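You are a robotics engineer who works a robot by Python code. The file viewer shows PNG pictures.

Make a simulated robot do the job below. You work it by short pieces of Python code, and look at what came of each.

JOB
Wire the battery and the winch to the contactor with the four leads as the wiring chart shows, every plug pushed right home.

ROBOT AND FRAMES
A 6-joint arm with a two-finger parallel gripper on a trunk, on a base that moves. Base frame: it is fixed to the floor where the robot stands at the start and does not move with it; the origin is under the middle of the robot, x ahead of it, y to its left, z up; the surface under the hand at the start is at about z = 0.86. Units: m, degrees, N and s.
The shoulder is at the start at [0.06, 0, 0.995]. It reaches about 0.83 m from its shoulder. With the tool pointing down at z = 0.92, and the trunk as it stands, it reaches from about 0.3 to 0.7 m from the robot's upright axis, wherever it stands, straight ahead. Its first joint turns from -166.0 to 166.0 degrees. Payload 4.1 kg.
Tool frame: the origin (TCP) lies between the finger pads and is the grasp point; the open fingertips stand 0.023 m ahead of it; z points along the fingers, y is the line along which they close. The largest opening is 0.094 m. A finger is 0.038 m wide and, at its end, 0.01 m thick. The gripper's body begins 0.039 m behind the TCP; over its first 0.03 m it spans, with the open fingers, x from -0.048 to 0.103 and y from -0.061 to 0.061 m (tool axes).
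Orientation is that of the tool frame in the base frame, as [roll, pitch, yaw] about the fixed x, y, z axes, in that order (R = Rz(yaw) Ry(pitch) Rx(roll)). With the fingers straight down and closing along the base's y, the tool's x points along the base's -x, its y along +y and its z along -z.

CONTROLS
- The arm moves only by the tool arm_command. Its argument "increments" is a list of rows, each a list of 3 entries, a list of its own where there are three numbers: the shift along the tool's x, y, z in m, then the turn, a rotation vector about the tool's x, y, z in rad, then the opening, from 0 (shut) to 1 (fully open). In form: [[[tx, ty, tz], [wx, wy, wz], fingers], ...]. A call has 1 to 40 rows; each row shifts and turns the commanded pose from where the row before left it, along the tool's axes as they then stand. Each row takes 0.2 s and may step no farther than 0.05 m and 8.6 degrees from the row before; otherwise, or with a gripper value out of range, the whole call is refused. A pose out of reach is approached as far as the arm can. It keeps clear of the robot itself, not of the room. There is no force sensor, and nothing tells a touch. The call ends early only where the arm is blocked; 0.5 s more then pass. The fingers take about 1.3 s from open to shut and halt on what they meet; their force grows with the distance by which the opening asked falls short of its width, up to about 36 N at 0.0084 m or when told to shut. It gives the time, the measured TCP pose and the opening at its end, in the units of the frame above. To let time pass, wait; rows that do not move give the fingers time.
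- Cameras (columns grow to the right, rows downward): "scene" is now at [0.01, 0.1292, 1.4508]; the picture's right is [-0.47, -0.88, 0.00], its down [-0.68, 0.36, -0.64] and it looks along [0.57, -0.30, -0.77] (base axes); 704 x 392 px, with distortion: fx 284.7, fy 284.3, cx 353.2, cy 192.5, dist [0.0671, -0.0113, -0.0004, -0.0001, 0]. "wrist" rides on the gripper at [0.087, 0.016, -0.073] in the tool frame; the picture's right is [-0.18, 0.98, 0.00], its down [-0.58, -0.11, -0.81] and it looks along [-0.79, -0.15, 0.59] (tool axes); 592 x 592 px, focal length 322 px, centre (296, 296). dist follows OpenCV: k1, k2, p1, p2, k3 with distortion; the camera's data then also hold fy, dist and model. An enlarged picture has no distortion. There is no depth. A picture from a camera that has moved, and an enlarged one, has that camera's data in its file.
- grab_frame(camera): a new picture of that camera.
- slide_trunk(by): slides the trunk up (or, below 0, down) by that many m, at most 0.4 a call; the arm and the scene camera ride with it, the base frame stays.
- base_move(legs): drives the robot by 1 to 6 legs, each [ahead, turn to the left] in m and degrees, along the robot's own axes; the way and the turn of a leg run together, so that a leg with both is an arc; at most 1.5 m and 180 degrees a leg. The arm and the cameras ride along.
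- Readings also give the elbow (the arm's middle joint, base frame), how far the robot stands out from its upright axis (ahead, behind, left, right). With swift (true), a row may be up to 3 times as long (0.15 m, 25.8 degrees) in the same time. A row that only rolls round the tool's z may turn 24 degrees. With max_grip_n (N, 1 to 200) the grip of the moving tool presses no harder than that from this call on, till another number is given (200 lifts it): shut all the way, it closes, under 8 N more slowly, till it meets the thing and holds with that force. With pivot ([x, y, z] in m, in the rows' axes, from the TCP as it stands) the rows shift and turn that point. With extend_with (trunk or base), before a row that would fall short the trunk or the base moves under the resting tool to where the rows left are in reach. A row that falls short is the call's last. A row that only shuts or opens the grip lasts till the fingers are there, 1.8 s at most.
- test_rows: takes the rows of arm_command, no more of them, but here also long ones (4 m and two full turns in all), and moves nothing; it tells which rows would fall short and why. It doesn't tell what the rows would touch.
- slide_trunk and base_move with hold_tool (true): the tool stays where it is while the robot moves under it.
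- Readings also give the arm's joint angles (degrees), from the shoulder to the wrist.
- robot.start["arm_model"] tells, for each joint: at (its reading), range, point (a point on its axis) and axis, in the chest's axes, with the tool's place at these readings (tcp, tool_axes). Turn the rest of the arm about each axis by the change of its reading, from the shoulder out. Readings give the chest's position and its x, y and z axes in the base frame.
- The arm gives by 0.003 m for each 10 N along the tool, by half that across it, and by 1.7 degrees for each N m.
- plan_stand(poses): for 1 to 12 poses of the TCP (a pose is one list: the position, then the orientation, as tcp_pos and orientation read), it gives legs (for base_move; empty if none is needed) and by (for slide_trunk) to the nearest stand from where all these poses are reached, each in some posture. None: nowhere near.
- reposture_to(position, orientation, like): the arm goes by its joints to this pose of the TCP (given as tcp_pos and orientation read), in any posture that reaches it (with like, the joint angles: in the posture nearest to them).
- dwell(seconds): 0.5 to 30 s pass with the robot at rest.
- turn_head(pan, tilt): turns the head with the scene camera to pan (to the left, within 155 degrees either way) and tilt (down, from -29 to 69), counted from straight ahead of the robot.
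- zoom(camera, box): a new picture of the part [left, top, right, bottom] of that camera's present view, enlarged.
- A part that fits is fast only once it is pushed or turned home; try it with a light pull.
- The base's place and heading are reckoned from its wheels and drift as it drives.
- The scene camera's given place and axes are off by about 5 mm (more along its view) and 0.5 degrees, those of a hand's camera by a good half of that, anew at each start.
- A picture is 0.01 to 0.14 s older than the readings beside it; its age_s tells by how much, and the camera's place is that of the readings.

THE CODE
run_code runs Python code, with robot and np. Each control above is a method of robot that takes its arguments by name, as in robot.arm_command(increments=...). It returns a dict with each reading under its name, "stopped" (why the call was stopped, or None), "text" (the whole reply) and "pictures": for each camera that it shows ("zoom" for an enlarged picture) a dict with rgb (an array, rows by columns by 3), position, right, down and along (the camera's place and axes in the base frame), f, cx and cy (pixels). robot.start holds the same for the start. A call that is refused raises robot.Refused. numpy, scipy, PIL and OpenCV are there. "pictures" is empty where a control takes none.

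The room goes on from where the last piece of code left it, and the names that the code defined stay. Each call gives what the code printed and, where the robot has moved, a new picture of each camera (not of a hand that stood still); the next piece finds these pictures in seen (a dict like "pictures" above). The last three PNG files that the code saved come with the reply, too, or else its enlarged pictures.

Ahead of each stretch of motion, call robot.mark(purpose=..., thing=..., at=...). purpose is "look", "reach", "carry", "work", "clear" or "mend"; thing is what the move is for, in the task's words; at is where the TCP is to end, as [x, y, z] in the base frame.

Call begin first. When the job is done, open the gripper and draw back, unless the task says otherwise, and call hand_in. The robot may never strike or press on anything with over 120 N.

Request:
begin()

```text
The code runs in /workdir/runs/start0.
time: 0.0
tcp_pos: [0.4034, -0.0712, 1.1409]
orientation: [-179.9, 0.0, -180.0]
gripper_width: 0.0939
joint angles: [11.6, -4.5, 0.0, 99.0, 0.0, 85.4, -11.6]
elbow: [0.0702, -0.0046, 1.3098]
trunk travel left (down, up): [-0.425, 0.165]
robot x, y, heading: [-0.001, 0.0009, -0.0]
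stands out: [0.451, 0.255, 0.268, 0.268]
chest position: [0.0002, 0.0001, 0.9946]
chest axes: [[1.0, 0.0, 0.0], [0.0, 1.0, 0.0], [0.0, 0.0, 1.0]]
head pan, tilt: [-28.0, 50.0]
at 0 s; pictures: scene, wrist
```

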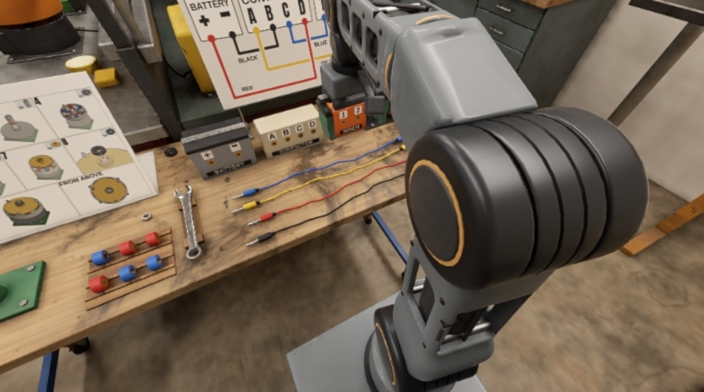

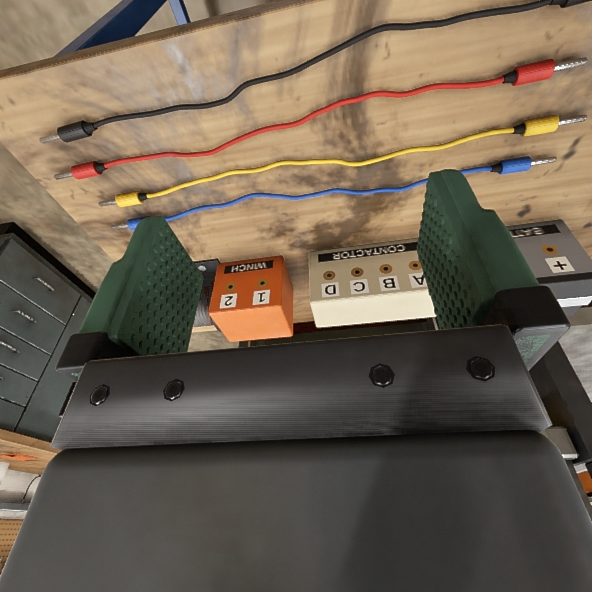

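```python
import pickle
from PIL import Image
print(robot.start.keys())
for k,v in robot.start.items():
    if k not in ('pictures','text'): print(k,v)
for c,p in robot.start['pictures'].items():
    print(c,{k:(v if k!='rgb' else v.shape) for k,v in p.items()})
z=robot.zoom(camera='scene',box=[160,0,400,130])
z=robot.zoom(camera='scene',box=[170,80,400,210])
z=robot.zoom(camera='scene',box=[210,130,420,260])
```

```text
dict_keys(['stopped', 'text', 'time', 'tcp_pos', 'orientation', 'gripper_width', 'joint angles', 'elbow', 'trunk travel left (down, up)', 'robot x, y, heading', 'stands out', 'chest position', 'chest axes', 'head pan, tilt', 'pictures', 'arm_model'])
stopped None
time 0.0
tcp_pos [0.4034, -0.0712, 1.1409]
orientation [-179.9, 0.0, -180.0]
gripper_width 0.0939
joint angles [11.6, -4.5, 0.0, 99.0, 0.0, 85.4, -11.6]
elbow [0.0702, -0.0046, 1.3098]
trunk travel left (down, up) [-0.425, 0.165]
robot x, y, heading [-0.001, 0.0009, -0.0]
stands out [0.451, 0.255, 0.268, 0.268]
chest position [0.0002, 0.0001, 0.9946]
chest axes [[1.0, 0.0, 0.0], [0.0, 1.0, 0.0], [0.0, 0.0, 1.0]]
head pan, tilt [-28.0, 50.0]
arm_model {'at': [11.64, -4.48, 0.0, 99.04, 0.0, 85.44, -11.63], 'range': [[-164.0, 164.0], [-84.0, 118.0], [0.0, 0.0], [2.0, 147.0], [-164.0, 164.0], [-115.0, 115.0], [-172.0, 172.0]], 'point': [[0.06, 0.0, -0.1608], [0.06, 0.0, 0.0001], [0.0529, 0.0014, 0.0934], [0.0715, -0.0024, 0.3141], [0.1796, -0.0247, 0.3416], [0.4032, -0.0707, 0.3234], [0.4032, -0.0707, 0.2534]], 'axis': [[0.0, 0.0, -1.0], [0.2017, 0.9794, 0.0], [0.0, 0.0, 0.0], [0.2017, 0.9794, 0.0], [0.9763, -0.201, -0.0796], [0.2017, 0.9795, 0.0], [0.0, 0.0, -1.0]], 'slides': [False, False, False, False, False, False, False], 'tcp': [0.4032, -0.0707, 0.1464], 'tool_axes': [[-1.0, 0.0, 0.0], [0.0,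 1.0, 0.0], [0.0, 0.0, -1.0]]}
scene {'position': array([0.01  , 0.1292, 1.4508]), 'right': array([-0.4698, -0.8828,  0.    ]), 'down': array([-0.6762,  0.3598, -0.6429]), 'along': array([ 0.5675, -0.302 , -0.766 ]), 'f': 284.7, 'cx': 353.2, 'cy': 192.5, 'fy': 284.3, 'dist': array([ 0.0671, -0.0113, -0.0004, -0.0001,  0.    ]), 'model': 'radial', 'age_s': 0.029, 'rgb': (392, 704, 3)}
wrist {'position': array([ 0.3169, -0.0542,  1.2138]), 'right': array([ 1.829e-01,  9.831e-01, -5.000e-04]), 'down': array([ 0.5813, -0.1077,  0.8065]), 'along': array([ 0.7928, -0.1478, -0.5912]), 'f': 321.5, 'cx': 296.0, 'cy': 296.0, 'age_s': 0.04, 'rgb': (592, 592, 3)}
at 0 s; pictures: 002_zoom.png, 003_zoom.png, 004_zoom.png
```

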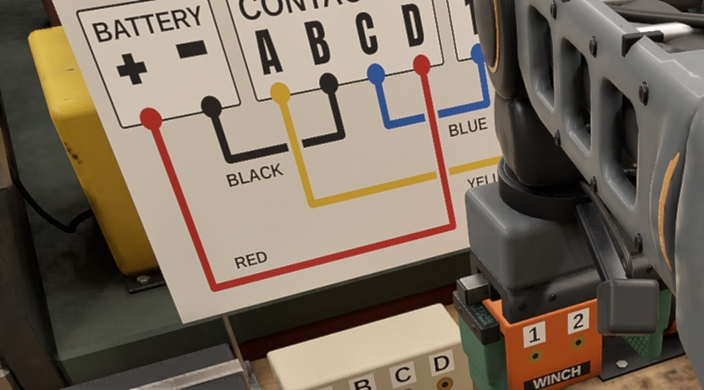

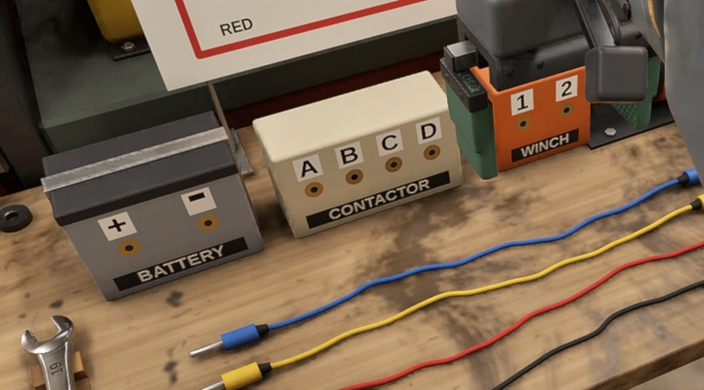

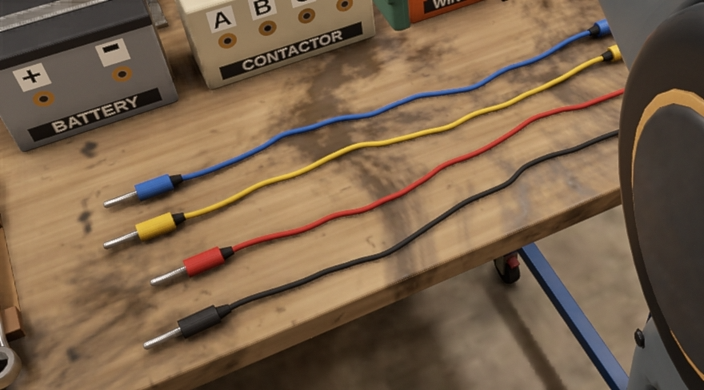

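```python
import cv2
S0=robot.start['pictures']['scene']; W0=robot.start['pictures']['wrist']
Z={}
def zoom(cam,box,name=None):
    z=robot.zoom(camera=cam,box=box)['pictures']['zoom']
    if name: Z[name]=z
    return z
z=zoom('wrist',[200,215,450,345],'w_box');print({k:(v if k!='rgb' else v.shape) for k,v in z.items()})
z=zoom('wrist',[470,0,592,190],'w_left');print({k:(v if k!='rgb' else v.shape) for k,v in z.items()})
z=zoom('wrist',[30,105,170,245],'w_right');print({k:(v if k!='rgb' else v.shape) for k,v in z.items()})
```

```text
{'position': array([ 0.3169, -0.0542,  1.2138]), 'right': array([ 1.829e-01,  9.831e-01, -5.000e-04]), 'down': array([ 0.5813, -0.1077,  0.8065]), 'along': array([ 0.7928, -0.1478, -0.5912]), 'f': 761.3, 'cx': 227.3, 'cy': 333.9, 'age_s': 0.04, 'rgb': (592, 592, 3)}
{'position': array([ 0.3169, -0.0542,  1.2138]), 'right': array([ 1.829e-01,  9.831e-01, -5.000e-04]), 'down': array([ 0.5813, -0.1077,  0.8065]), 'along': array([ 0.7928, -0.1478, -0.5912]), 'f': 1001.8, 'cx': -330.3, 'cy': 922.3, 'age_s': 0.04, 'rgb': (592, 592, 3)}
{'position': array([ 0.3169, -0.0542,  1.2138]), 'right': array([ 1.829e-01,  9.831e-01, -5.000e-04]), 'down': array([ 0.5813, -0.1077,  0.8065]), 'along': array([ 0.7928, -0.1478, -0.5912]), 'f': 1359.5, 'cx': 1124.8, 'cy': 807.7, 'age_s': 0.04, 'rgb': (592, 592, 3)}
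at 0 s; pictures: 005_zoom.png, 006_zoom.png, 007_zoom.png
```

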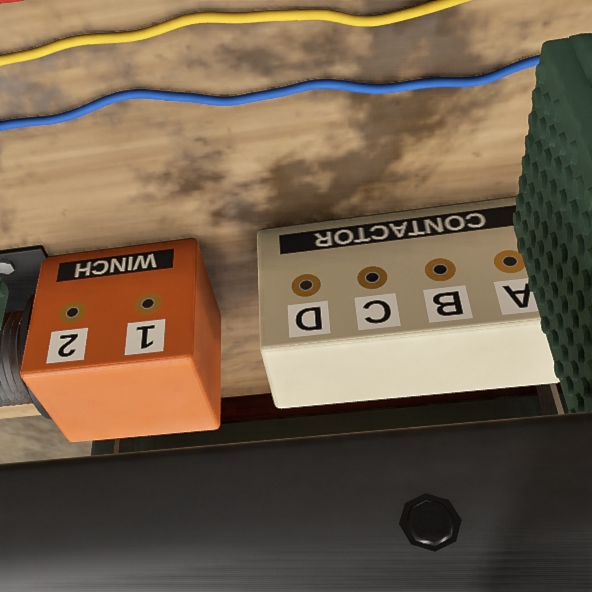

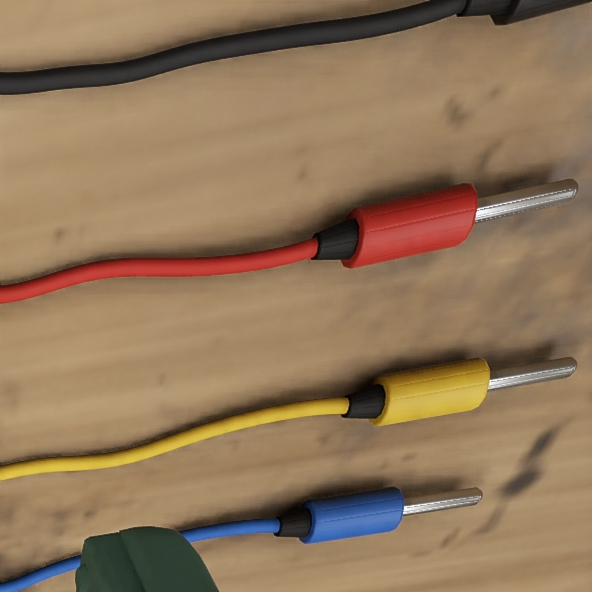

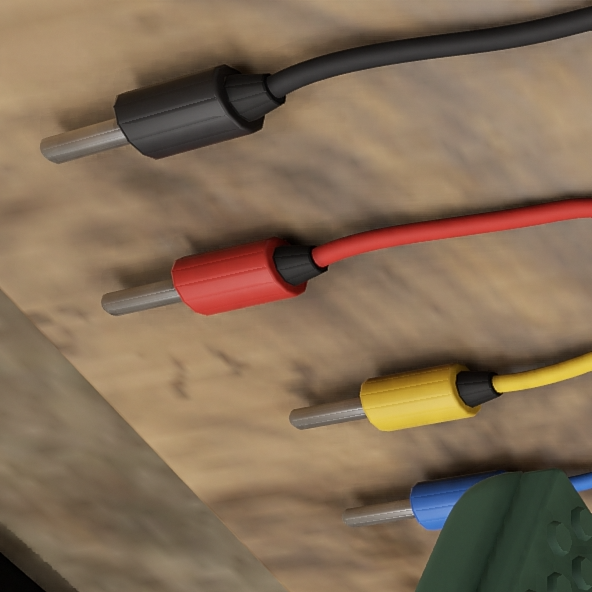

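```python
def ray(p,u,v):
    if 'dist' in p and p.get('dist') is not None and np.any(np.array(p['dist'])!=0):
        K=np.array([[p['f'],0,p['cx']],[0,p.get('fy',p['f']),p['cy']],[0,0,1]])
        x,y=cv2.undistortPoints(np.array([[[u,v]]],float),K,np.array(p['dist']))[0,0]
    else:
        x=(u-p['cx'])/p['f'];y=(v-p['cy'])/p.get('fy',p['f'])
    d=x*np.array(p['right'])+y*np.array(p['down'])+np.array(p['along'])
    return np.array(p['position']),d/np.linalg.norm(d)
def proj(p,X):
    d=np.array(X)-p['position'];z=d@p['along']
    return np.array([p['cx']+p['f']*(d@p['right'])/z,p['cy']+p.get('fy',p['f'])*(d@p['down'])/z])
def onz(p,u,v,z):
    o,d=ray(p,u,v);return o+d*(z-o[2])/d[2]
def tri(*obs):
    A=np.zeros((3,3));b=np.zeros(3);R=[]
    for p,u,v in obs:
        o,d=ray(p,u,v);M=np.eye(3)-np.outer(d,d);A+=M;b+=M@o;R.append((M,o))
    X=np.linalg.solve(A,b)
    return X,[round(float(np.linalg.norm(M@(X-o))),4) for M,o in R]
np.set_printoptions(precision=4,suppress=True)
for n,b in [('s_bat',[175,115,275,185]),('s_con',[250,95,380,165]),('s_pl',[215,180,305,255])]:
    z=zoom('scene',b,n);print({k:(v if k!='rgb' else v.shape) for k,v in z.items()})
```

```text
{'position': array([0.01  , 0.1292, 1.4508]), 'right': array([-0.4698, -0.8828,  0.    ]), 'down': array([-0.6762,  0.3598, -0.6429]), 'along': array([ 0.5675, -0.302 , -0.766 ]), 'f': 1598.1, 'cx': 1057.6, 'cy': 431.3, 'age_s': 0.029, 'rgb': (390, 704, 3)}
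{'position': array([0.01  , 0.1292, 1.4508]), 'right': array([-0.4698, -0.8828,  0.    ]), 'down': array([-0.6762,  0.3598, -0.6429]), 'along': array([ 0.5675, -0.302 , -0.766 ]), 'f': 1553.7, 'cx': 557.8, 'cy': 533.6, 'age_s': 0.029, 'rgb': (390, 704, 3)}
{'position': array([0.01  , 0.1292, 1.4508]), 'right': array([-0.4698, -0.8828,  0.    ]), 'down': array([-0.6762,  0.3598, -0.6429]), 'along': array([ 0.5675, -0.302 , -0.766 ]), 'f': 1486.7, 'cx': 832.7, 'cy': 65.2, 'age_s': 0.029, 'rgb': (390, 704, 3)}
at 0 s; pictures: 008_zoom.png, 009_zoom.png, 010_zoom.png
```

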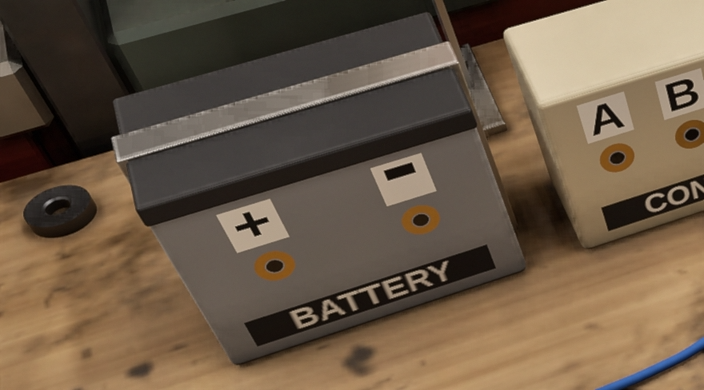

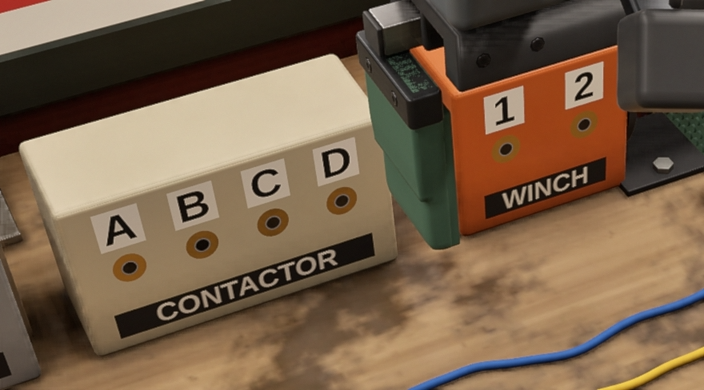

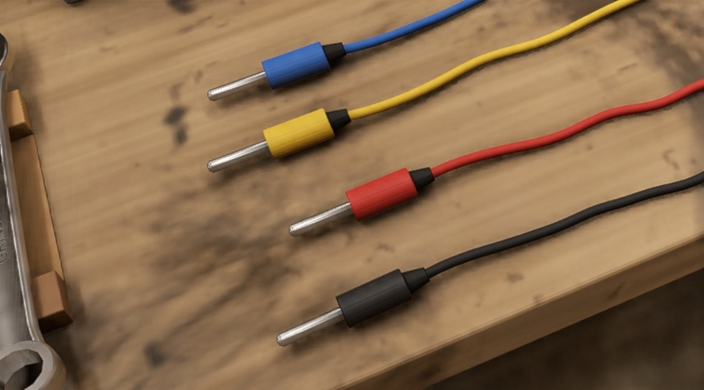

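```python
sc,wb,sb,sp,wl,wr=Z['s_con'],Z['w_box'],Z['s_bat'],Z['s_pl'],Z['w_left'],Z['w_right']
for n,a,b in [('A',(129.5,267),(511,261)),('B',(202.5,244.5),(440,269.5)),('C',(273,222),(372,277.5)),('D',(341.5,200.5),(305.5,285.5)),('1',(506,148.5),(148,303.5)),('2',(583.5,124.5),(72,312)),
  ('con br',(397,259),(258,231)),('con tr',(371,123),(262,348)),('win bl',(462,236),(196,238))]:
    print(n,*tri((sc,*a),(wb,*b)))
print('+',*tri((sb,274.5,266),(W0,549.5,249.5)))
for n,a,b in [('blue tip',(208,96),(482,495)),('yel tip',(208,167),(577,366)),('red tip',(290,231),(578,187)),('blue tail',(344,48),(280,526)),('yel tail',(348,115),(347,406)),('red tail',(432,173),(316,246)),('blk tail',(427,273),(461,5))]:
    print(n,*tri((sp,*a),(wl,*b)))
```

```text
A [0.6361 0.0367 0.9474] [0.0011, 0.0011]
B [ 0.6317 -0.0003  0.9508] [0.0014, 0.0014]
C [ 0.6244 -0.0358  0.9567] [0.0015, 0.0015]
D [ 0.6153 -0.0698  0.9641] [0.0017, 0.0017]
1 [ 0.5578 -0.1338  1.0109] [0.0022, 0.0022]
2 [ 0.487  -0.1351  1.0687] [0.0029, 0.0029]
con br [ 0.6139 -0.094   0.9203] [0.0039, 0.0039]
con tr [ 0.6265 -0.0942  0.9935] [0.0004, 0.0004]
win bl [ 0.599  -0.1252  0.9342] [0.0039, 0.0039]
+ [0.6512 0.1982 0.9351] [0.0009, 0.0009]
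blue tip [0.5542 0.185  0.8894] [0.0025, 0.0025]
yel tip [0.5132 0.1953 0.8876] [0.0028, 0.0028]
red tip [0.4613 0.1713 0.8858] [0.0031, 0.0031]
blue tail [0.5514 0.1182 0.8922] [0.003, 0.003]
yel tail [0.513  0.1288 0.8879] [0.0032, 0.0032]
red tail [0.4628 0.1044 0.886 ] [0.0039, 0.0039]
blk tail [0.4144 0.1242 0.8816] [0.0043, 0.0043]
at 0 s; pictures: none, as the robot has not moved
```

```python
for zt in (0.86,0.87):
  print('zt',zt)
  for n,a,b in [('blue tip',(208,96),(482,495)),('yel tip',(208,167),(577,366)),('red tip',(290,231),(578,187)),('blue tail',(344,48),(280,526)),('yel tail',(348,115),(347,406)),('red tail',(432,173),(316,246)),('blk tail',(427,273),(461,5))]:
    print(n,onz(sp,*a,zt+.008),onz(wl,*b,zt+.008))
  for n,a in [('blk tip',(43,149)),('blk tail',(275,85)),('red tip',(104,304)),('red tail',(318,256)),('yel tip',(291,419)),('yel tail',(497,383)),('blu tip',(346,517))]:
    print('R',n,onz(wr,*a,zt+.008))
  print('con bl',onz(sc,100,355,zt),'br',onz(sc,397,259,zt),onz(wb,258,231,zt))
  print('win bl',onz(sc,462,236,zt),onz(wb,196,238,zt),'br',onz(sc,624,183,zt),onz(wb,47,256,zt))
  print('bat',onz(sb,236,364,zt),onz(sb,525,269,zt))
  print('edge',onz(W0,0,78,zt),onz(W0,310,0,zt),onz(sp,704,237,zt),onz(sp,345,388,zt))
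```

```text
zt 0.86
blue tip [0.5715 0.1863 0.868 ] [0.5731 0.2028 0.868 ]
yel tip [0.527  0.1965 0.868 ] [0.5284 0.2127 0.868 ]
red tip [0.4717 0.1712 0.868 ] [0.4723 0.1861 0.868 ]
blue tail [0.5707 0.1169 0.868 ] [0.573  0.1333 0.868 ]
yel tail [0.5266 0.1276 0.868 ] [0.5287 0.1423 0.868 ]
red tail [0.4727 0.102  0.868 ] [0.4747 0.116  0.868 ]
blk tail [0.4194 0.1218 0.868 ] [0.4222 0.1349 0.868 ]
R blk tip [ 0.4457 -0.3635  0.868 ]
R blk tail [ 0.4422 -0.2933  0.868 ]
R red tip [ 0.488  -0.3831  0.868 ]
R red tail [ 0.4858 -0.3131  0.868 ]
R yel tip [ 0.5334 -0.3573  0.868 ]
R yel tail [ 0.533  -0.2873  0.868 ]
R blu tip [ 0.5723 -0.3658  0.868 ]
con bl [0.679  0.0581 0.86  ] br [ 0.6762 -0.1191  0.86  ] [ 0.6815 -0.1015  0.86  ]
win bl [ 0.6772 -0.1617  0.86  ] [ 0.6805 -0.1434  0.86  ] br [ 0.6761 -0.2712  0.86  ] [ 0.6793 -0.2483  0.86  ]
bat [0.6796 0.2385 0.86  ] [0.6784 0.0918 0.86  ]
edge [ 0.3885 -0.359   0.86  ] [ 0.3873 -0.0557  0.86  ] [ 0.3827 -0.0002  0.86  ] [0.385  0.1721 0.86  ]
zt 0.87
blue tip [0.5619 0.1854 0.878 ] [0.5657 0.1953 0.878 ]
yel tip [0.5182 0.1954 0.878 ] [0.5222 0.205  0.878 ]
red tip [0.4637 0.1705 0.878 ] [0.4678 0.1792 0.878 ]
blue tail [0.561  0.1171 0.878 ] [0.5656 0.1279 0.878 ]
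yel tail [0.5177 0.1276 0.878 ] [0.5226 0.1366 0.878 ]
red tail [0.4647 0.1024 0.878 ] [0.4701 0.1111 0.878 ]
blk tail [0.4124 0.122  0.878 ] [0.4191 0.1294 0.878 ]
R blk tip [ 0.442  -0.3545  0.878 ]
R blk tail [ 0.4386 -0.2864  0.878 ]
R red tip [ 0.483  -0.3736  0.878 ]
R red tail [ 0.4809 -0.3056  0.878 ]
R yel tip [ 0.5272 -0.3485  0.878 ]
R yel tail [ 0.5267 -0.2805  0.878 ]
R blu tip [ 0.5649 -0.3568  0.878 ]
con bl [0.6676 0.0593 0.87  ] br [ 0.6649 -0.1149  0.87  ] [ 0.6712 -0.1002  0.87  ]
win bl [ 0.6659 -0.1567  0.87  ] [ 0.6703 -0.1409  0.87  ] br [ 0.6648 -0.2644  0.87  ] [ 0.6691 -0.2428  0.87  ]
bat [0.6683 0.2367 0.87  ] [0.6671 0.0925 0.87  ]
edge [ 0.3865 -0.3503  0.87  ] [ 0.3854 -0.0557  0.87  ] [0.3763 0.002  0.87  ] [0.3786 0.1713 0.87  ]
at 0 s; pictures: none, as the robot has not moved
```

```python
def onx(p,u,v,x):
    o,d=ray(p,u,v);return o+d*(x-o[0])/d[0]
for n,a,b in [('A',(129.5,267),(511,261)),('B',(202.5,244.5),(440,269.5)),('C',(273,222),(372,277.5)),('D',(341.5,200.5),(305.5,285.5)),('1',(506,148.5),(148,303.5)),('2',(583.5,124.5),(72,312)),('con tr',(371,123),(262,348)),('win tl',(452,92),(192,357))]:
    print(n,onx(sc,*a,0.678),onx(wb,*b,0.681))
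print('+',onx(sb,274.5,266,.679),onx(W0,549.5,249.5,.681),'-',onx(sb,421,220,.679))
print('bat lid',onx(sb,145,226,.676),onx(sb,137,209,.676),onx(sb,474,112,.676))
print('chart bottom corner', [onx(S0,222,109,x) for x in (0.75,0.8,0.85)])
# plug sizes
for n,pts in [('red',[(578,187),(476,210),(355,238),(316,246)]),('yel',[(577,366),(488,383),(382,400),(347,406)])]:
    P=[onz(wl,*q,0.868) for q in pts];print(n,[round(np.linalg.norm(P[i+1]-P[i]),4) for i in range(3)])
def width(p,a,b,X):
    o,d1=ray(p,*a);o,d2=ray(p,*b);return np.arccos(d1@d2)*np.linalg.norm(X-o)
print(width(wl,(405,197),(420,255),np.array([.473,.14,.868])),width(wl,(520,190),(525,212),np.array([.473,.17,.868])))
print('hole',np.linalg.norm(onx(wb,299,285.5,.681)-onx(wb,312,285,.681)),np.linalg.norm(onx(wb,291,285.5,.681)-onx(wb,321,285,.681)))
z=zoom('wrist',[310,260,370,290])
z=zoom('scene',[310,50,410,140])
```

```text
A [0.678  0.0303 0.9121] [0.681  0.0493 0.9115]
B [ 0.678  -0.0102  0.9116] [0.681  0.0081 0.9116]
C [ 0.678  -0.0505  0.9116] [ 0.681  -0.0324  0.9116]
D [ 0.678  -0.0908  0.9114] [ 0.681  -0.073   0.9118]
1 [ 0.678  -0.1927  0.911 ] [ 0.681  -0.1735  0.9114]
2 [ 0.678  -0.2432  0.9105] [ 0.681  -0.2244  0.911 ]
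con tr [ 0.678  -0.1129  0.9547] [ 0.681  -0.1013  0.9554]
win tl [ 0.678  -0.1612  0.9587] [ 0.681  -0.1435  0.9565]
+ [0.679  0.2012 0.9115] [0.681  0.2203 0.9115] - [0.679  0.1309 0.911 ]
bat lid [0.676  0.2417 0.9575] [0.676  0.241  0.9674] [0.676  0.09   0.9651]
chart bottom corner [array([0.75  , 0.1244, 1.01  ]), array([0.8   , 0.124 , 0.9802]), array([0.85  , 0.1237, 0.9504])]
red [np.float64(0.0266), np.float64(0.0327), np.float64(0.0109)]
yel [np.float64(0.0265), np.float64(0.0329), np.float64(0.011)]
0.016799091717336432 0.00622513605624977
hole 0.008033928384643039 0.018563525856775474
at 0 s; pictures: 011_zoom.png, 012_zoom.png
```

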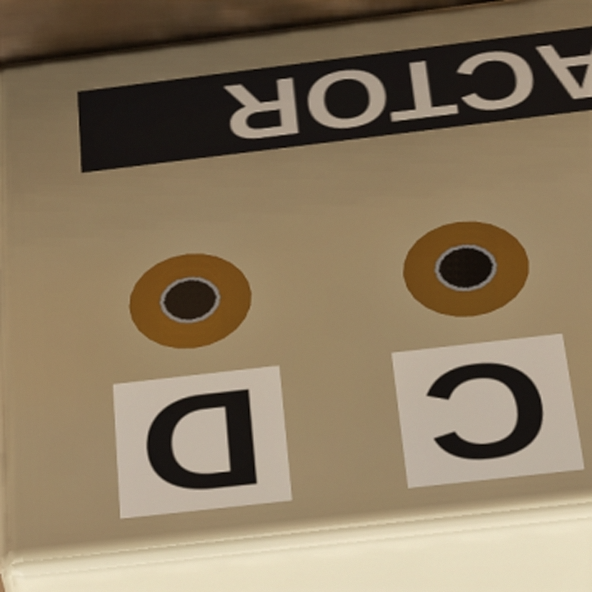

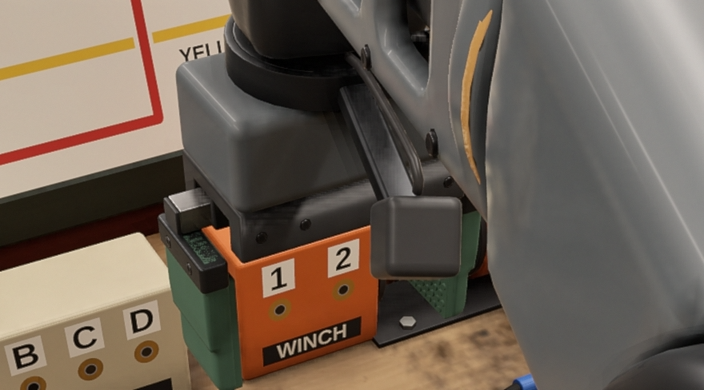

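```python
z=zoom('wrist',[390,155,580,345],'fL')
z=zoom('wrist',[50,200,230,380],'fR')
print(robot.start['text'][:600])
```

```text
time: 0.0
tcp_pos: [0.4034, -0.0712, 1.1409]
orientation: [-179.9, 0.0, -180.0]
gripper_width: 0.0939
joint angles: [11.6, -4.5, 0.0, 99.0, 0.0, 85.4, -11.6]
elbow: [0.0702, -0.0046, 1.3098]
trunk travel left (down, up): [-0.425, 0.165]
robot x, y, heading: [-0.001, 0.0009, -0.0]
stands out: [0.451, 0.255, 0.268, 0.268]
chest position: [0.0002, 0.0001, 0.9946]
chest axes: [[1.0, 0.0, 0.0], [0.0, 1.0, 0.0], [0.0, 0.0, 1.0]]
head pan, tilt: [-28.0, 50.0]
at 0 s; pictures: 013_zoom.png, 014_zoom.png
```

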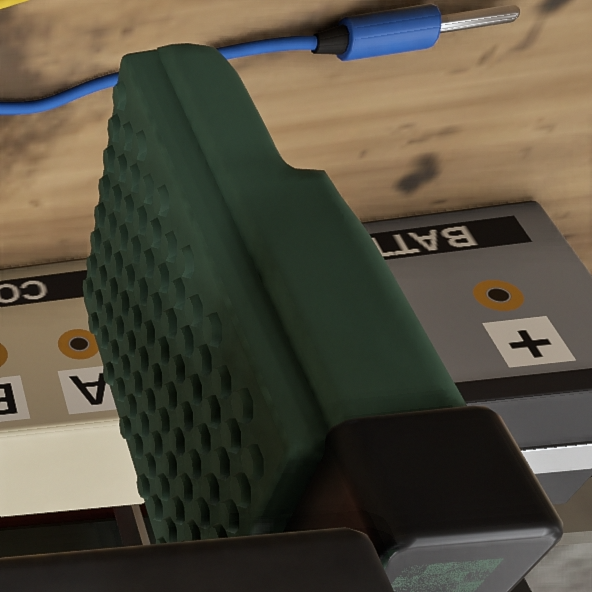

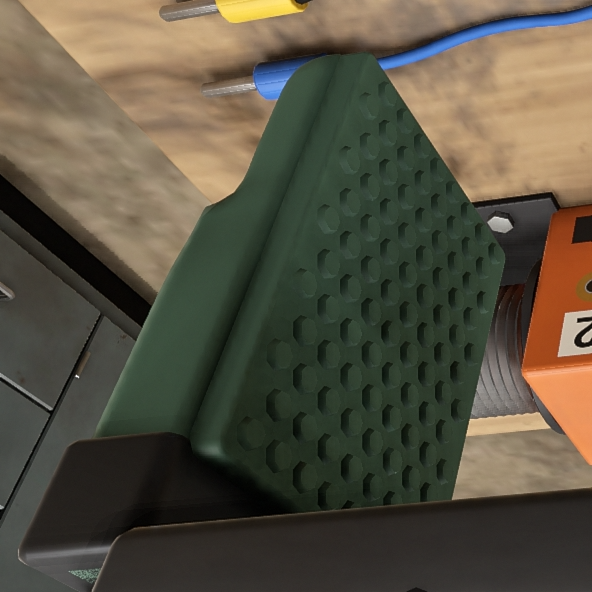

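```python
from scipy.spatial.transform import Rotation as Rot, Slerp
from scipy.optimize import least_squares
def RM(o): return Rot.from_euler('xyz',o,degrees=True).as_matrix()
def EU(R): return Rot.from_matrix(R).as_euler('xyz',degrees=True)
st=robot.start
p0=np.array(st['tcp_pos']);R0=RM(st['orientation'])
def tool_plane_y(p,u,v,y,pos,R):
    o,d=ray(p,u,v);o=R.T@(o-pos);d=R.T@d
    return o+d*(y-o[1])/d[1]
for q in [(378,58),(440,160),(504,255),(452,498),(362,60),(222,455)]:
    print('R',q,tool_plane_y(Z['fR'],*q,-0.047,p0,R0))
for q in [(122,58),(103,170),(84,285),(155,540),(280,480)]:
    print('L',q,tool_plane_y(Z['fL'],*q,0.047,p0,R0))
print('cam in tool',R0.T@(W0['position']-p0),R0.T@W0['right'],R0.T@W0['down'],R0.T@W0['along'])
AM=st['arm_model']
def fk(q,chest=np.array([0.0002,0.0001,0.9946])):
    p=np.array(AM['tcp']);R=np.array(AM['tool_axes']).T
    for i in reversed(range(7)):
        a=np.array(AM['axis'][i])
        if np.linalg.norm(a)<.5: continue
        M=Rot.from_rotvec(a/np.linalg.norm(a)*np.radians(q[i]-AM['at'][i])).as_matrix()
        c=np.array(AM['point'][i]);p=c+M@(p-c);R=M@R
    return p+chest,R
def ik(p,R,q0=None):
    q0=np.array(AM['at'] if q0 is None else q0,float)
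    def f(q):
        pp,RR=fk(q);return np.r_[(pp-p)*10,Rot.from_matrix(RR.T@R).as_rotvec(),q[2]]
    r=least_squares(f,q0);return r.x,np.linalg.norm(r.fun)
def graspR(head,tilt):
    # head: direction (deg) the pin points in the base's xy plane; tilt: fingers lean toward the pin's direction
    return Rot.from_euler('z',head,degrees=True).as_matrix()@Rot.from_euler('y',-tilt,degrees=True).as_matrix()@np.diag([-1.,1,-1])
print(graspR(0,12))
for n,p,h in [('blueL',(.573,.155,.885),90),('blueR',(.572,-.318,.885),-90),('blkR',(.443,-.315,.885),-90),('blkL',(.42,.155,.885),90),('+',(.657,.22,.928),0),('2',(.657,-.225,.928),0),('C',(.657,-.03,.928),0)]:
    for t in (8,12,15):
        q,e=ik(np.array(p),graspR(h,t));print(n,t,q.round(1),round(e,4))
```

```text
R (378, 58) [ 0.0158 -0.047   0.0237]
R (440, 160) [-0.0002 -0.047   0.0229]
R (504, 255) [-0.0199 -0.047   0.0232]
R (452, 498) [-0.0202 -0.047  -0.0148]
R (362, 60) [ 0.018  -0.047   0.0208]
R (222, 455) [ 0.0171 -0.047  -0.029 ]
L (122, 58) [0.0219 0.047  0.0167]
L (103, 170) [0.0077 0.047  0.0168]
L (84, 285) [-0.0105  0.047   0.0169]
L (155, 540) [-0.0132  0.047  -0.0184]
L (280, 480) [ 0.019  0.047 -0.032]
cam in tool [ 0.0865  0.0169 -0.0729] [-0.1829  0.9831 -0.0012] [-0.5813 -0.1091 -0.8063] [-0.7928 -0.1468  0.5915]
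[[-0.9781  0.      0.2079]
 [ 0.      1.      0.    ]
 [-0.2079  0.     -0.9781]]
blueL 8 [-14.3  39.5   0.   83.4   9.4  55.5 -81. ] 0.0
blueL 12 [-13.   39.2  -0.   84.3  14.4  54.7 -85.2] 0.0
blueL 15 [-12.   39.   -0.   85.   18.2  54.2 -88.4] 0.0
blueR 8 [29.8 51.4  0.  62.  -7.8 62.8 63.5] 0.0
blueR 12 [ 28.8  50.2   0.   64.6 -12.2  59.9  66.8] 0.0
blueR 15 [ 28.   49.5  -0.   66.4 -15.6  58.   69.6] 0.0
blkR 8 [37.2 31.6 -0.  96.9 -8.7 47.  58.5] 0.0
blkR 12 [ 36.   30.7   0.   98.8 -14.   44.2  63.5] 0.0
blkR 15 [ 35.1  30.1  -0.  100.3 -18.3  42.4  67.7] 0.0
blkL 8 [-19.9  17.2  -0.  119.9  11.6  40.8 -78.7] 0.0
blkL 12 [-18.2  16.9  -0.  120.8  17.9  39.9 -85.4] 0.0
blkL 15 [-16.9  16.7  -0.  121.5  22.9  39.6 -90.6] 0.0
+ 8 [-21.   55.1   0.   47.9  -3.1  69.6  21.9] 0.0
+ 12 [-21.4  51.8  -0.   54.1  -4.9  62.9  23.3] 0.0
+ 15 [-21.8  49.8   0.   58.2  -6.5  58.2  24.5] 0.0
2 8 [ 21.5  55.7  -0.   46.8   3.1  70.1 -22.3] 0.0
2 12 [ 21.9  52.4   0.   53.2   5.   63.4 -23.7] 0.0
2 15 [ 22.2  50.3   0.   57.3   6.6  58.6 -25. ] 0.0
C 8 [ 3.  44.8 -0.  66.3  0.5 60.9 -3.2] 0.0
C 12 [ 3.1 42.4  0.  70.9  0.8 54.8 -3.5] 0.0
C 15 [ 3.1 40.7  0.  74.2  1.1 50.2 -3.7] 0.0
at 0 s; pictures: none, as the robot has not moved
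```

```python
TILT=8.0
class St: pass
C=St(); C.p=p0.copy(); C.R=graspR(0,0); C.g=1.0; C.last=st
VIEWS=[]   # wrist views with tool pose
def addview(name,pic,r):
    VIEWS.append(dict(name=name,pic=pic,p=np.array(r['tcp_pos']),R=RM(r['orientation']),w=r['gripper_width']))
addview('start',W0,st)
def rows_for(path):
    rows=[];p,R=C.p.copy(),C.R.copy()
    for (pp,RR,g) in path:
        rows.append([list(map(float,R.T@(pp-p))),list(map(float,Rot.from_matrix(R.T@RR).as_rotvec())),float(np.clip(g,0,1))]);p,R=pp,RR
    return rows
def plan(wps,vmax=0.04,wmax=7.0,blend=0.35,nmin=2,ease=True):
    """wps: list of (p,R,g). Smooth path with rounded corners, eased ends."""
    P=[C.p]+[np.array(w[0],float) for w in wps];Rs=[C.R]+[w[1] for w in wps];G=[C.g]+[w[2] for w in wps]
    L=[max(np.linalg.norm(P[i+1]-P[i])/vmax,np.degrees(Rot.from_matrix(Rs[i].T@Rs[i+1]).magnitude())/wmax,1e-3) for i in range(len(P)-1)]
    s=np.r_[0,np.cumsum(L)];sl=Slerp(s,Rot.from_matrix(np.array(Rs)));P=np.array(P)
    def lin(t): 
        t=float(np.clip(t,0,s[-1]));return np.array([np.interp(t,s,P[:,k]) for k in range(3)]),sl(t),np.interp(t,s,G)
    def at(t):
        for i in range(1,len(s)-1):
            b=min(blend*min(L[i-1],L[i]),2.0)
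            if abs(t-s[i])<b:
                u=(t-s[i]+b)/(2*b);A,B,D=lin(s[i]-b),lin(s[i]),lin(s[i]+b)
                w=np.array([(1-u)**2,2*u*(1-u),u*u])
                return w[0]*A[0]+w[1]*B[0]+w[2]*D[0],Rot.concatenate([A[1],B[1],D[1]]).mean(weights=w),lin(t)[2]
        return lin(t)
    n=max(nmin,int(np.ceil(s[-1]+(2 if ease else 0))))
    v=np.ones(n)
    if ease:
        for k,f in enumerate((0.33,0.67)):
            if k<n: v[k]=min(v[k],f);v[n-1-k]=min(v[n-1-k],f)
    ts=np.cumsum(v)/v.sum()*s[-1]
    out=[]
    for t in ts:
        a=at(t);out.append((a[0],a[1].as_matrix(),a[2]))
    out[-1]=(P[-1],Rs[-1],G[-1])
    return out
def run(path,name=None,**kw):
    rows=rows_for(path)
    r=robot.arm_command(increments=rows,**kw)
    C.p,C.R,C.g=path[-1][0].copy(),path[-1][1].copy(),path[-1][2];C.last=r
    e=np.array(r['tcp_pos'])-C.p;er=np.degrees(Rot.from_matrix(RM(r['orientation'])@C.R.T).as_rotvec())
    print(name,'rows',len(rows),'t',r['time'],'tcp',r['tcp_pos'],'err mm',(e*1000).round(1),'deg',er.round(2),'w',r['gripper_width'],'stopped',r['stopped'])
    return r
def snap(name):
    r=robot.grab_frame(camera='wrist');pic=r['pictures']['wrist']
    addview(name,pic,r if 'tcp_pos' in r else C.last);return pic
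OPEN=0.038/0.094
Rg=graspR(90,TILT)
tgt=np.array([0.573,0.150,0.886])-Rg[:,2]*0.065
path=plan([(tgt,Rg,OPEN)])
print(robot.test_rows(increments=rows_for(path))['text'])
robot.mark(purpose='reach',thing='blue lead, left plug',at=list(map(float,tgt)))
r=run(path,'pre blueL');print(r['text']);print(r['pictures'].keys())
g=robot.grab_frame(camera='wrist');print(g.keys(),g['text'])
```

```text
every row is in reach
pre blueL rows 15 t 3.9 tcp [0.5738, 0.1421, 0.9511] err mm [0.8 1.1 0.7] deg [-0.2   0.2  -0.17] w 0.0422 stopped None
time: 3.9
tcp_pos: [0.5738, 0.1421, 0.9511]
orientation: [179.8, 7.8, -90.2]
gripper_width: 0.0422
joint angles: [-12.9, 34.3, 0.0, 80.1, 8.5, 64.2, -80.5]
elbow: [0.2587, 0.0461, 1.2309]
joints allow a turn about the tool's z of: [250.0, -90.0]
trunk travel left (down, up): [-0.425, 0.165]
robot x, y, heading: [-0.001, 0.0009, -0.0]
stands out: [0.622, 0.255, 0.268, 0.268]
chest position: [0.0002, 0.0002, 0.9946]
chest axes: [[1.0, 0.0, 0.0], [0.0, 1.0, -0.0001], [0.0, 0.0001, 1.0]]
head pan, tilt: [-28.0, 50.0]
dict_keys([])
dict_keys(['stopped', 'text', 'taken', 'pictures']) taken
at 4 s; pictures: scene, wrist
```

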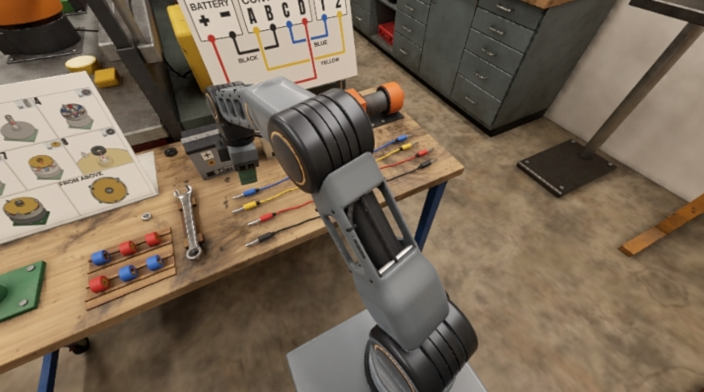

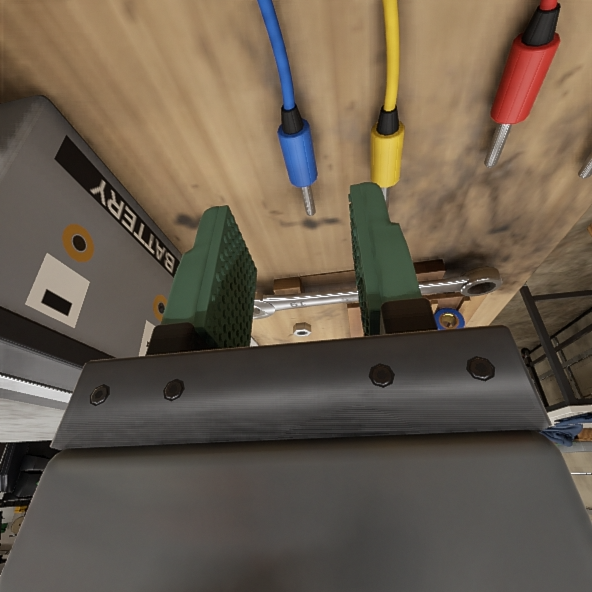

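```python
W1=snap('preblueL');print({k:v for k,v in W1.items() if k!='rgb'})
r=C.last;p1=np.array(r['tcp_pos']);R1=RM(r['orientation'])
print('cam in tool',R1.T@(W1['position']-p1),R1.T@W1['right'],R1.T@W1['down'],R1.T@W1['along'])
z=zoom('scene',[170,0,380,115])
z=zoom('wrist',[255,85,425,255],'w1_pl')
z=zoom('wrist',[0,85,260,345],'w1_bat')
```

```text
{'position': array([0.5575, 0.0457, 1.0115]), 'right': array([-0.9824,  0.1847,  0.0258]), 'down': array([0.1108, 0.4664, 0.8776]), 'along': array([ 0.1501,  0.8651, -0.4787]), 'f': 321.5, 'cx': 296.0, 'cy': 296.0, 'age_s': 0.057}
cam in tool [ 0.0874  0.0162 -0.0729] [-0.1831  0.983   0.0025] [-0.5816 -0.1064 -0.8065] [-0.7926 -0.1491  0.5912]
at 4 s; pictures: 020_zoom.png, 021_zoom.png, 022_zoom.png
```

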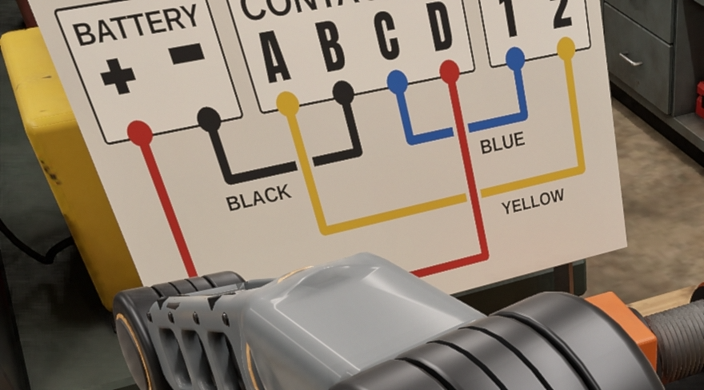

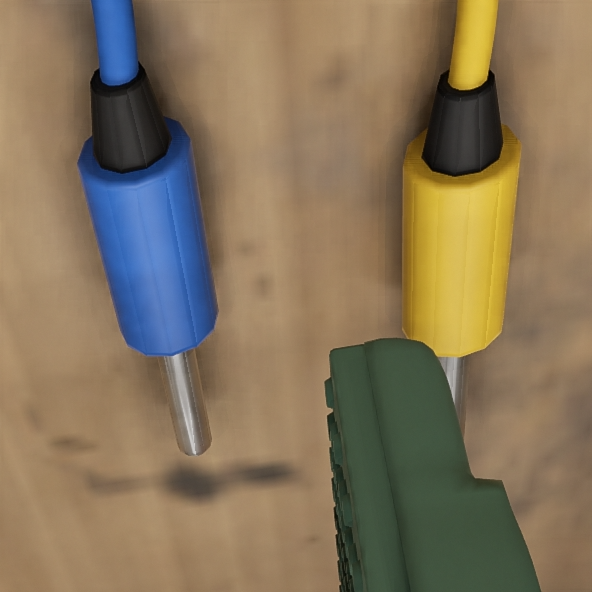

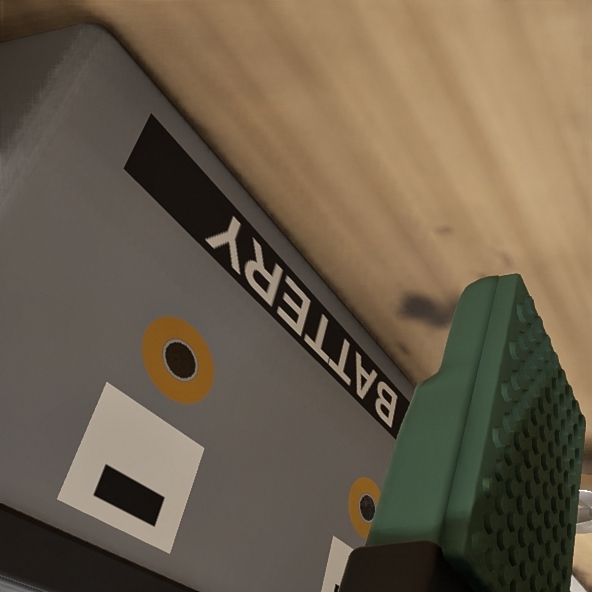

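```python
def camT(pic): return np.array(pic['position']),np.c_[pic['right'],pic['down'],pic['along']]
pf,Rf=fk(AM['at'])
for pic,p,R in [(W0,pf,Rf),(W1,C.p,C.R),(W1,*fk(C.last['joint angles']))]:
    c,M=camT(pic);print(R.T@(c-p),(R.T@M).T.ravel())
w1p,w1b=Z['w1_pl'],Z['w1_bat']
fL=Z['fL']
print('blue tip',tri((wl,482,495),(w1p,195,450)))
print('blue tail',tri((wl,278,526),(w1p,118,72)))
print('yel tail',tri((wl,346,406),(w1p,468,76)))
print('red tip',tri((wl,578,187),(W1,490.5,164)))
print('+',tri((fL,498,295.5),(w1b,367,508)))
print('spot',tri((fL,418,174),(w1b,416,307),(w1p,190,483)))
print('label',tri((fL,533,242),(W1,0,0))[1])
print('w1 on .868',onz(w1p,195,450,.868),onz(w1p,118,72,.868))
print('-',onx(w1b,180.5,360,.681),'+',onx(w1b,367,508,.681))
```

```text
[ 0.0865  0.0164 -0.0728] [-0.1829  0.9831  0.0005 -0.5813 -0.1077 -0.8065 -0.7928 -0.1478  0.5912]
[ 0.0858  0.0155 -0.0738] [-0.1865  0.9824  0.0002 -0.584  -0.1108 -0.8041 -0.7901 -0.1501  0.5944]
[ 0.0871  0.0164 -0.0734] [-0.1829  0.9831  0.0015 -0.5819 -0.1071 -0.8062 -0.7925 -0.1483  0.5917]
blue tip (array([0.5736, 0.203 , 0.8665]), [0.0008, 0.0008])
blue tail (array([0.573 , 0.1317, 0.867 ]), [0.0012, 0.0012])
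yel tail (array([0.5283, 0.1408, 0.8678]), [0.0011, 0.0011])
red tip (array([0.4718, 0.1846, 0.8678]), [0.0014, 0.0014])
+ (array([0.6797, 0.2194, 0.9131]), [0.0001, 0.0001])
spot (array([0.5777, 0.1205, 0.9489]), [0.0173, 0.0255, 0.0124])
label [0.0241, 0.0241]
w1 on .868 [0.5731 0.2003 0.868 ] [0.5728 0.1297 0.868 ]
- [0.681  0.1489 0.9119] + [0.681  0.2213 0.9119]
at 4 s; pictures: none, as the robot has not moved
```

```python
z=zoom('wrist',[320,170,490,340],'fL1')
z=zoom('wrist',[120,195,290,365],'fR1')
z=zoom('wrist',[0,290,130,460],'w1_top')
```

```text
at 4 s; pictures: 023_zoom.png, 024_zoom.png, 025_zoom.png
```

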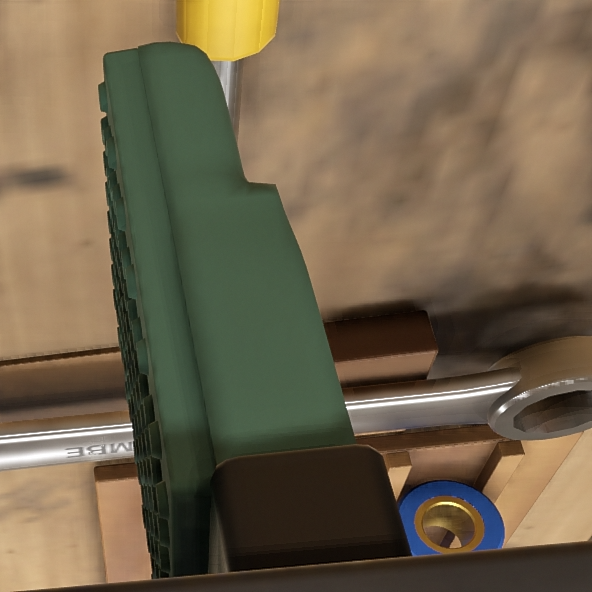

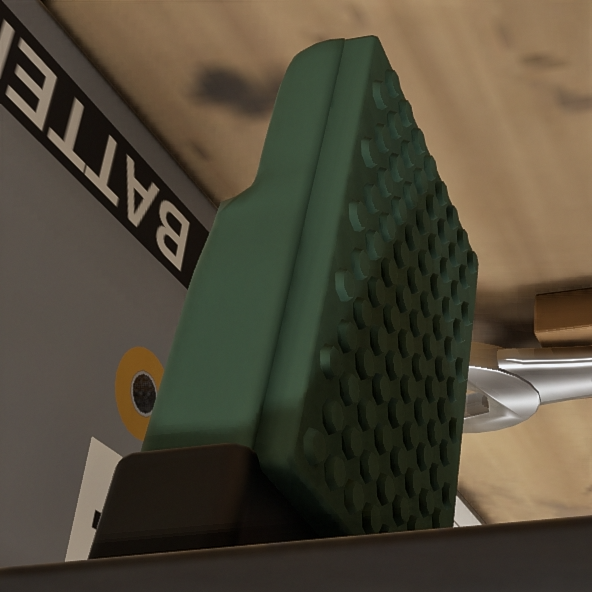

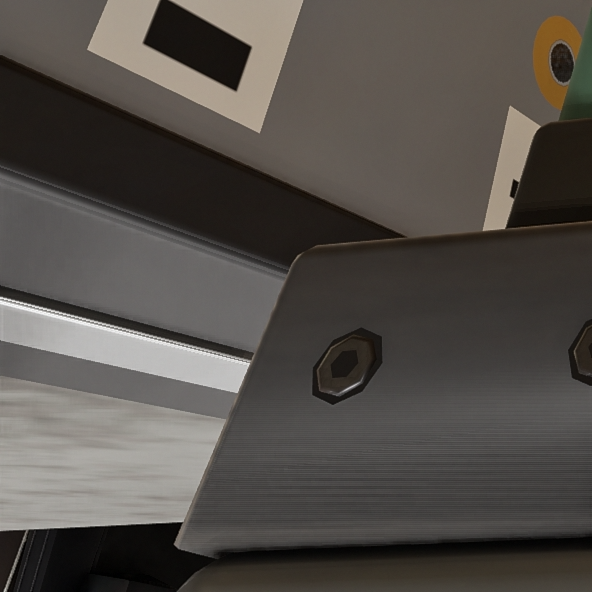

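```python
CT=np.array([0.0865,0.0164,-0.0728]);CM=np.array([[-0.1829,0.9831,0.0005],[-0.5813,-0.1077,-0.8065],[-0.7928,-0.1478,0.5912]]).T
def toolcam(pic,dy=0,ct=None,cm=None):
    ct=CT if ct is None else ct;cm=CM if cm is None else cm
    return dict(position=ct+np.array([0,dy,0]),right=cm[:,0],down=cm[:,1],along=cm[:,2],f=pic['f'],cx=pic['cx'],cy=pic['cy'])
for w in (0.038,0.040,0.0422):
  print(w)
  for n,s,a,b in [('L step',1,('fL',327,170),('fL1',275,184)),('R step',-1,('fR',205,208),('fR1',221,202)),('L tip',1,('fL',160,48),('fL1',140,47)),('R tip',-1,('fR',340,55),('fR1',344,39)),('L blk',1,('fL',466,406),('fL1',355,445)),('R blk',-1,('fR',96,438),('fR1',141,451)),('R far',-1,('fR',504,255),('fR1',478,262)),('R dimple',-1,('fR',251,433),('fR1',314,444))]:
    print(n,*tri((toolcam(Z[a[0]],-s*0.0939/2),*a[1:]),(toolcam(Z[b[0]],-s*w/2),*b[1:])))
print('lid',[onx(Z['w1_top'],*q,0.678) for q in [(0,55),(0,168),(280,272)]])
```

```text
0.038
L step [0.0142 0.0167 0.0052] [0.0, 0.0]
R step [ 0.0127 -0.0187  0.0063] [0.0001, 0.0001]
L tip [0.0138 0.0074 0.0288] [0.0, 0.0]
R tip [ 0.0126 -0.0092  0.03  ] [0.0, 0.0]
L blk [ 0.014   0.0172 -0.0237] [0.0, 0.0]
R blk [ 0.0116 -0.0204 -0.0221] [0.0, 0.0]
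R far [-0.0267 -0.0048  0.0295] [0.0002, 0.0002]
R dimple [ 0.0097 -0.0052 -0.022 ] [0.0001, 0.0001]
0.04
L step [0.0167 0.015  0.0024] [0.0, 0.0]
R step [ 0.0153 -0.0158  0.0035] [0.0001, 0.0001]
L tip [0.0164 0.0061 0.0252] [0.0, 0.0]
R tip [ 0.0153 -0.0066  0.0263] [0.0, 0.0]
L blk [ 0.0165  0.0155 -0.0254] [0.0, 0.0]
R blk [ 0.0143 -0.0174 -0.0239] [0.0, 0.0]
R far [-0.0226 -0.0024  0.0258] [0.0001, 0.0001]
R dimple [ 0.0124 -0.0028 -0.0239] [0.0001, 0.0001]
0.0422
L step [ 0.0196  0.0131 -0.0007] [0.0, 0.0]
R step [ 0.0182 -0.0125  0.0004] [0.0001, 0.0001]
L tip [0.0192 0.0046 0.0212] [0.0, 0.0]
R tip [ 0.0182 -0.0037  0.0222] [0.0, 0.0]
L blk [ 0.0194  0.0136 -0.0274] [0.0, 0.0]
R blk [ 0.0172 -0.0141 -0.0259] [0.0, 0.0]
R far [-0.0182  0.0003  0.0218] [0.0001, 0.0001]
R dimple [ 0.0155 -0.0001 -0.0259] [0.0001, 0.0001]
lid [array([0.678 , 0.1265, 0.9573]), array([0.678 , 0.1309, 0.9679]), array([0.678 , 0.1679, 0.9683])]
at 4 s; pictures: none, as the robot has not moved
```

```python
u,_,vt=np.linalg.svd(CM);CM=u@vt
def toolpose(pic):
    c,M=camT(pic);u,_,vt=np.linalg.svd(M);M=u@vt
    R=M@CM.T;return c-R@CT,R
def poserr(pic):
    p,R=toolpose(pic);return ((p-C.p)*1000).round(2),np.degrees(Rot.from_matrix(R@C.R.T).as_rotvec()).round(2)
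print(poserr(W1))
ft=onz(w1p,168,356,.8762);rt=onz(w1p,125,183,.8762);print(ft,rt)
tip=onz(w1p,195,450,.868);tail=onz(w1p,118,72,.868)
def grasp_pose(F,head,back=0.0265,z=0.8862):
    a=np.array([np.cos(np.radians(head)),np.sin(np.radians(head)),0])
    p=np.array(F)-a*back;p[2]=z;return p,graspR(head,TILT)
head=np.degrees(np.arctan2(*(tip-tail)[[1,0]]));print(head)
F=np.array([0.5732,ft[1],0.868])
pg,Rg=grasp_pose(F,head);print(pg)
OPEN=0.34
robot.mark(purpose='reach',thing='blue lead, left plug',at=list(map(float,pg)))
r=run(plan([(pg,Rg,OPEN)],vmax=0.02),'grasp blueL')
W2=snap('g_blueL');print(poserr(W2))
z=zoom('wrist',[215,130,395,310],'w2')
```

```text
(array([1.14, 0.25, 0.69]), array([-0.22,  0.09, -0.2 ]))
[0.5733 0.1699 0.8762] [0.574  0.1395 0.8762]
89.74117230395781
[0.5731 0.1434 0.8862]
grasp blueL rows 6 t 5.5 tcp [0.5732, 0.1436, 0.8848] err mm [ 0.1  0.2 -1.4] deg [-0.2  0.3  0.1] w 0.0319 stopped None
(array([ 1.2 , -0.12,  0.5 ]), array([-0.23,  0.21,  0.02]))
at 6 s; pictures: scene, wrist, 028_zoom.png
```

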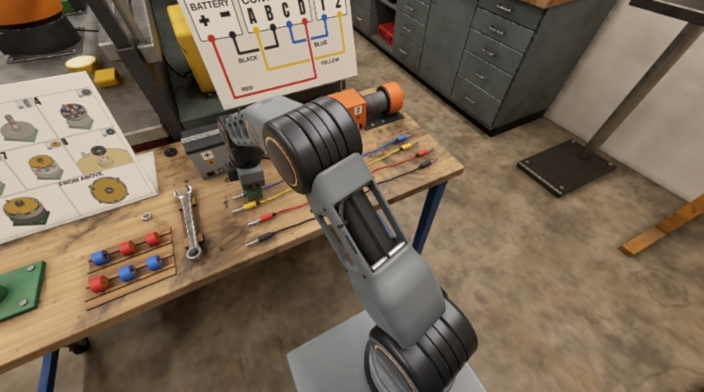

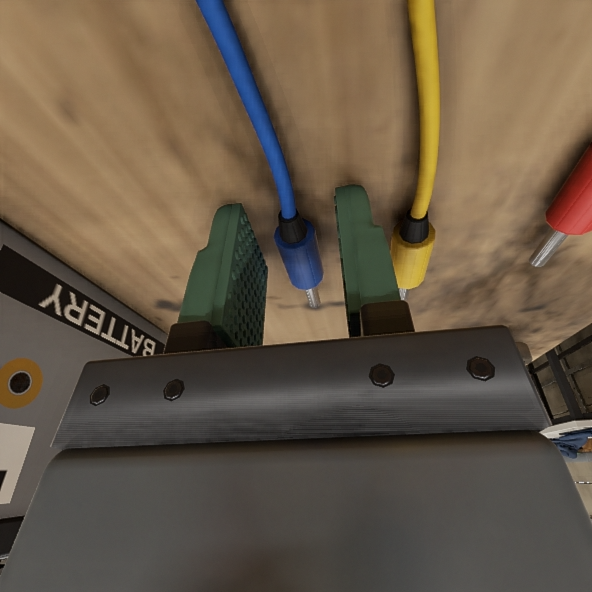

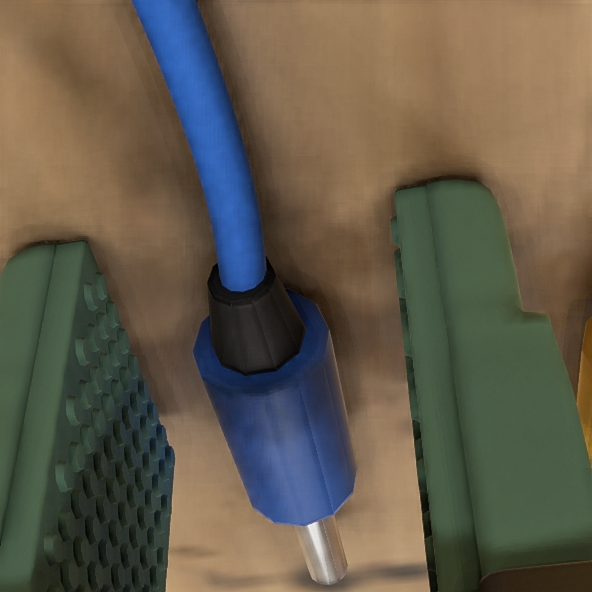

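```python
w2=Z['w2']
for n,a,b in [('front top corner L',(w1p,146,356),(w2,275,522)),('front top corner R',(w1p,171,355),(w2,305,526)),('rear top corner',(w1p,134,182),(w2,270,390)),('cone corner',(w1p,122,173),(w2,247,375)),('tip',(w1p,195,449),(w2,329,575))]:
    X,e=tri(a,b);p,R=toolpose(W2);print(n,X,e,R.T@(X-p))
z=zoom('wrist',[255,200,355,320],'w2b')
```

```text
front top corner L [0.5769 0.1685 0.8769] [0.0004, 0.0004] [-0.0237 -0.0026  0.0131]
front top corner R [0.5729 0.1676 0.8785] [0.0003, 0.0003] [-0.023   0.0015  0.0114]
rear top corner [0.5725 0.1384 0.878 ] [0.0001, 0.0001] [0.006  0.0017 0.008 ]
cone corner [0.5745 0.1383 0.8757] [0.0004, 0.0004] [ 0.0064 -0.0003  0.0103]
tip [0.5731 0.1963 0.8714] [0.0004, 0.0004] [-0.0505  0.0014  0.0223]
at 6 s; pictures: 030_zoom.png
```

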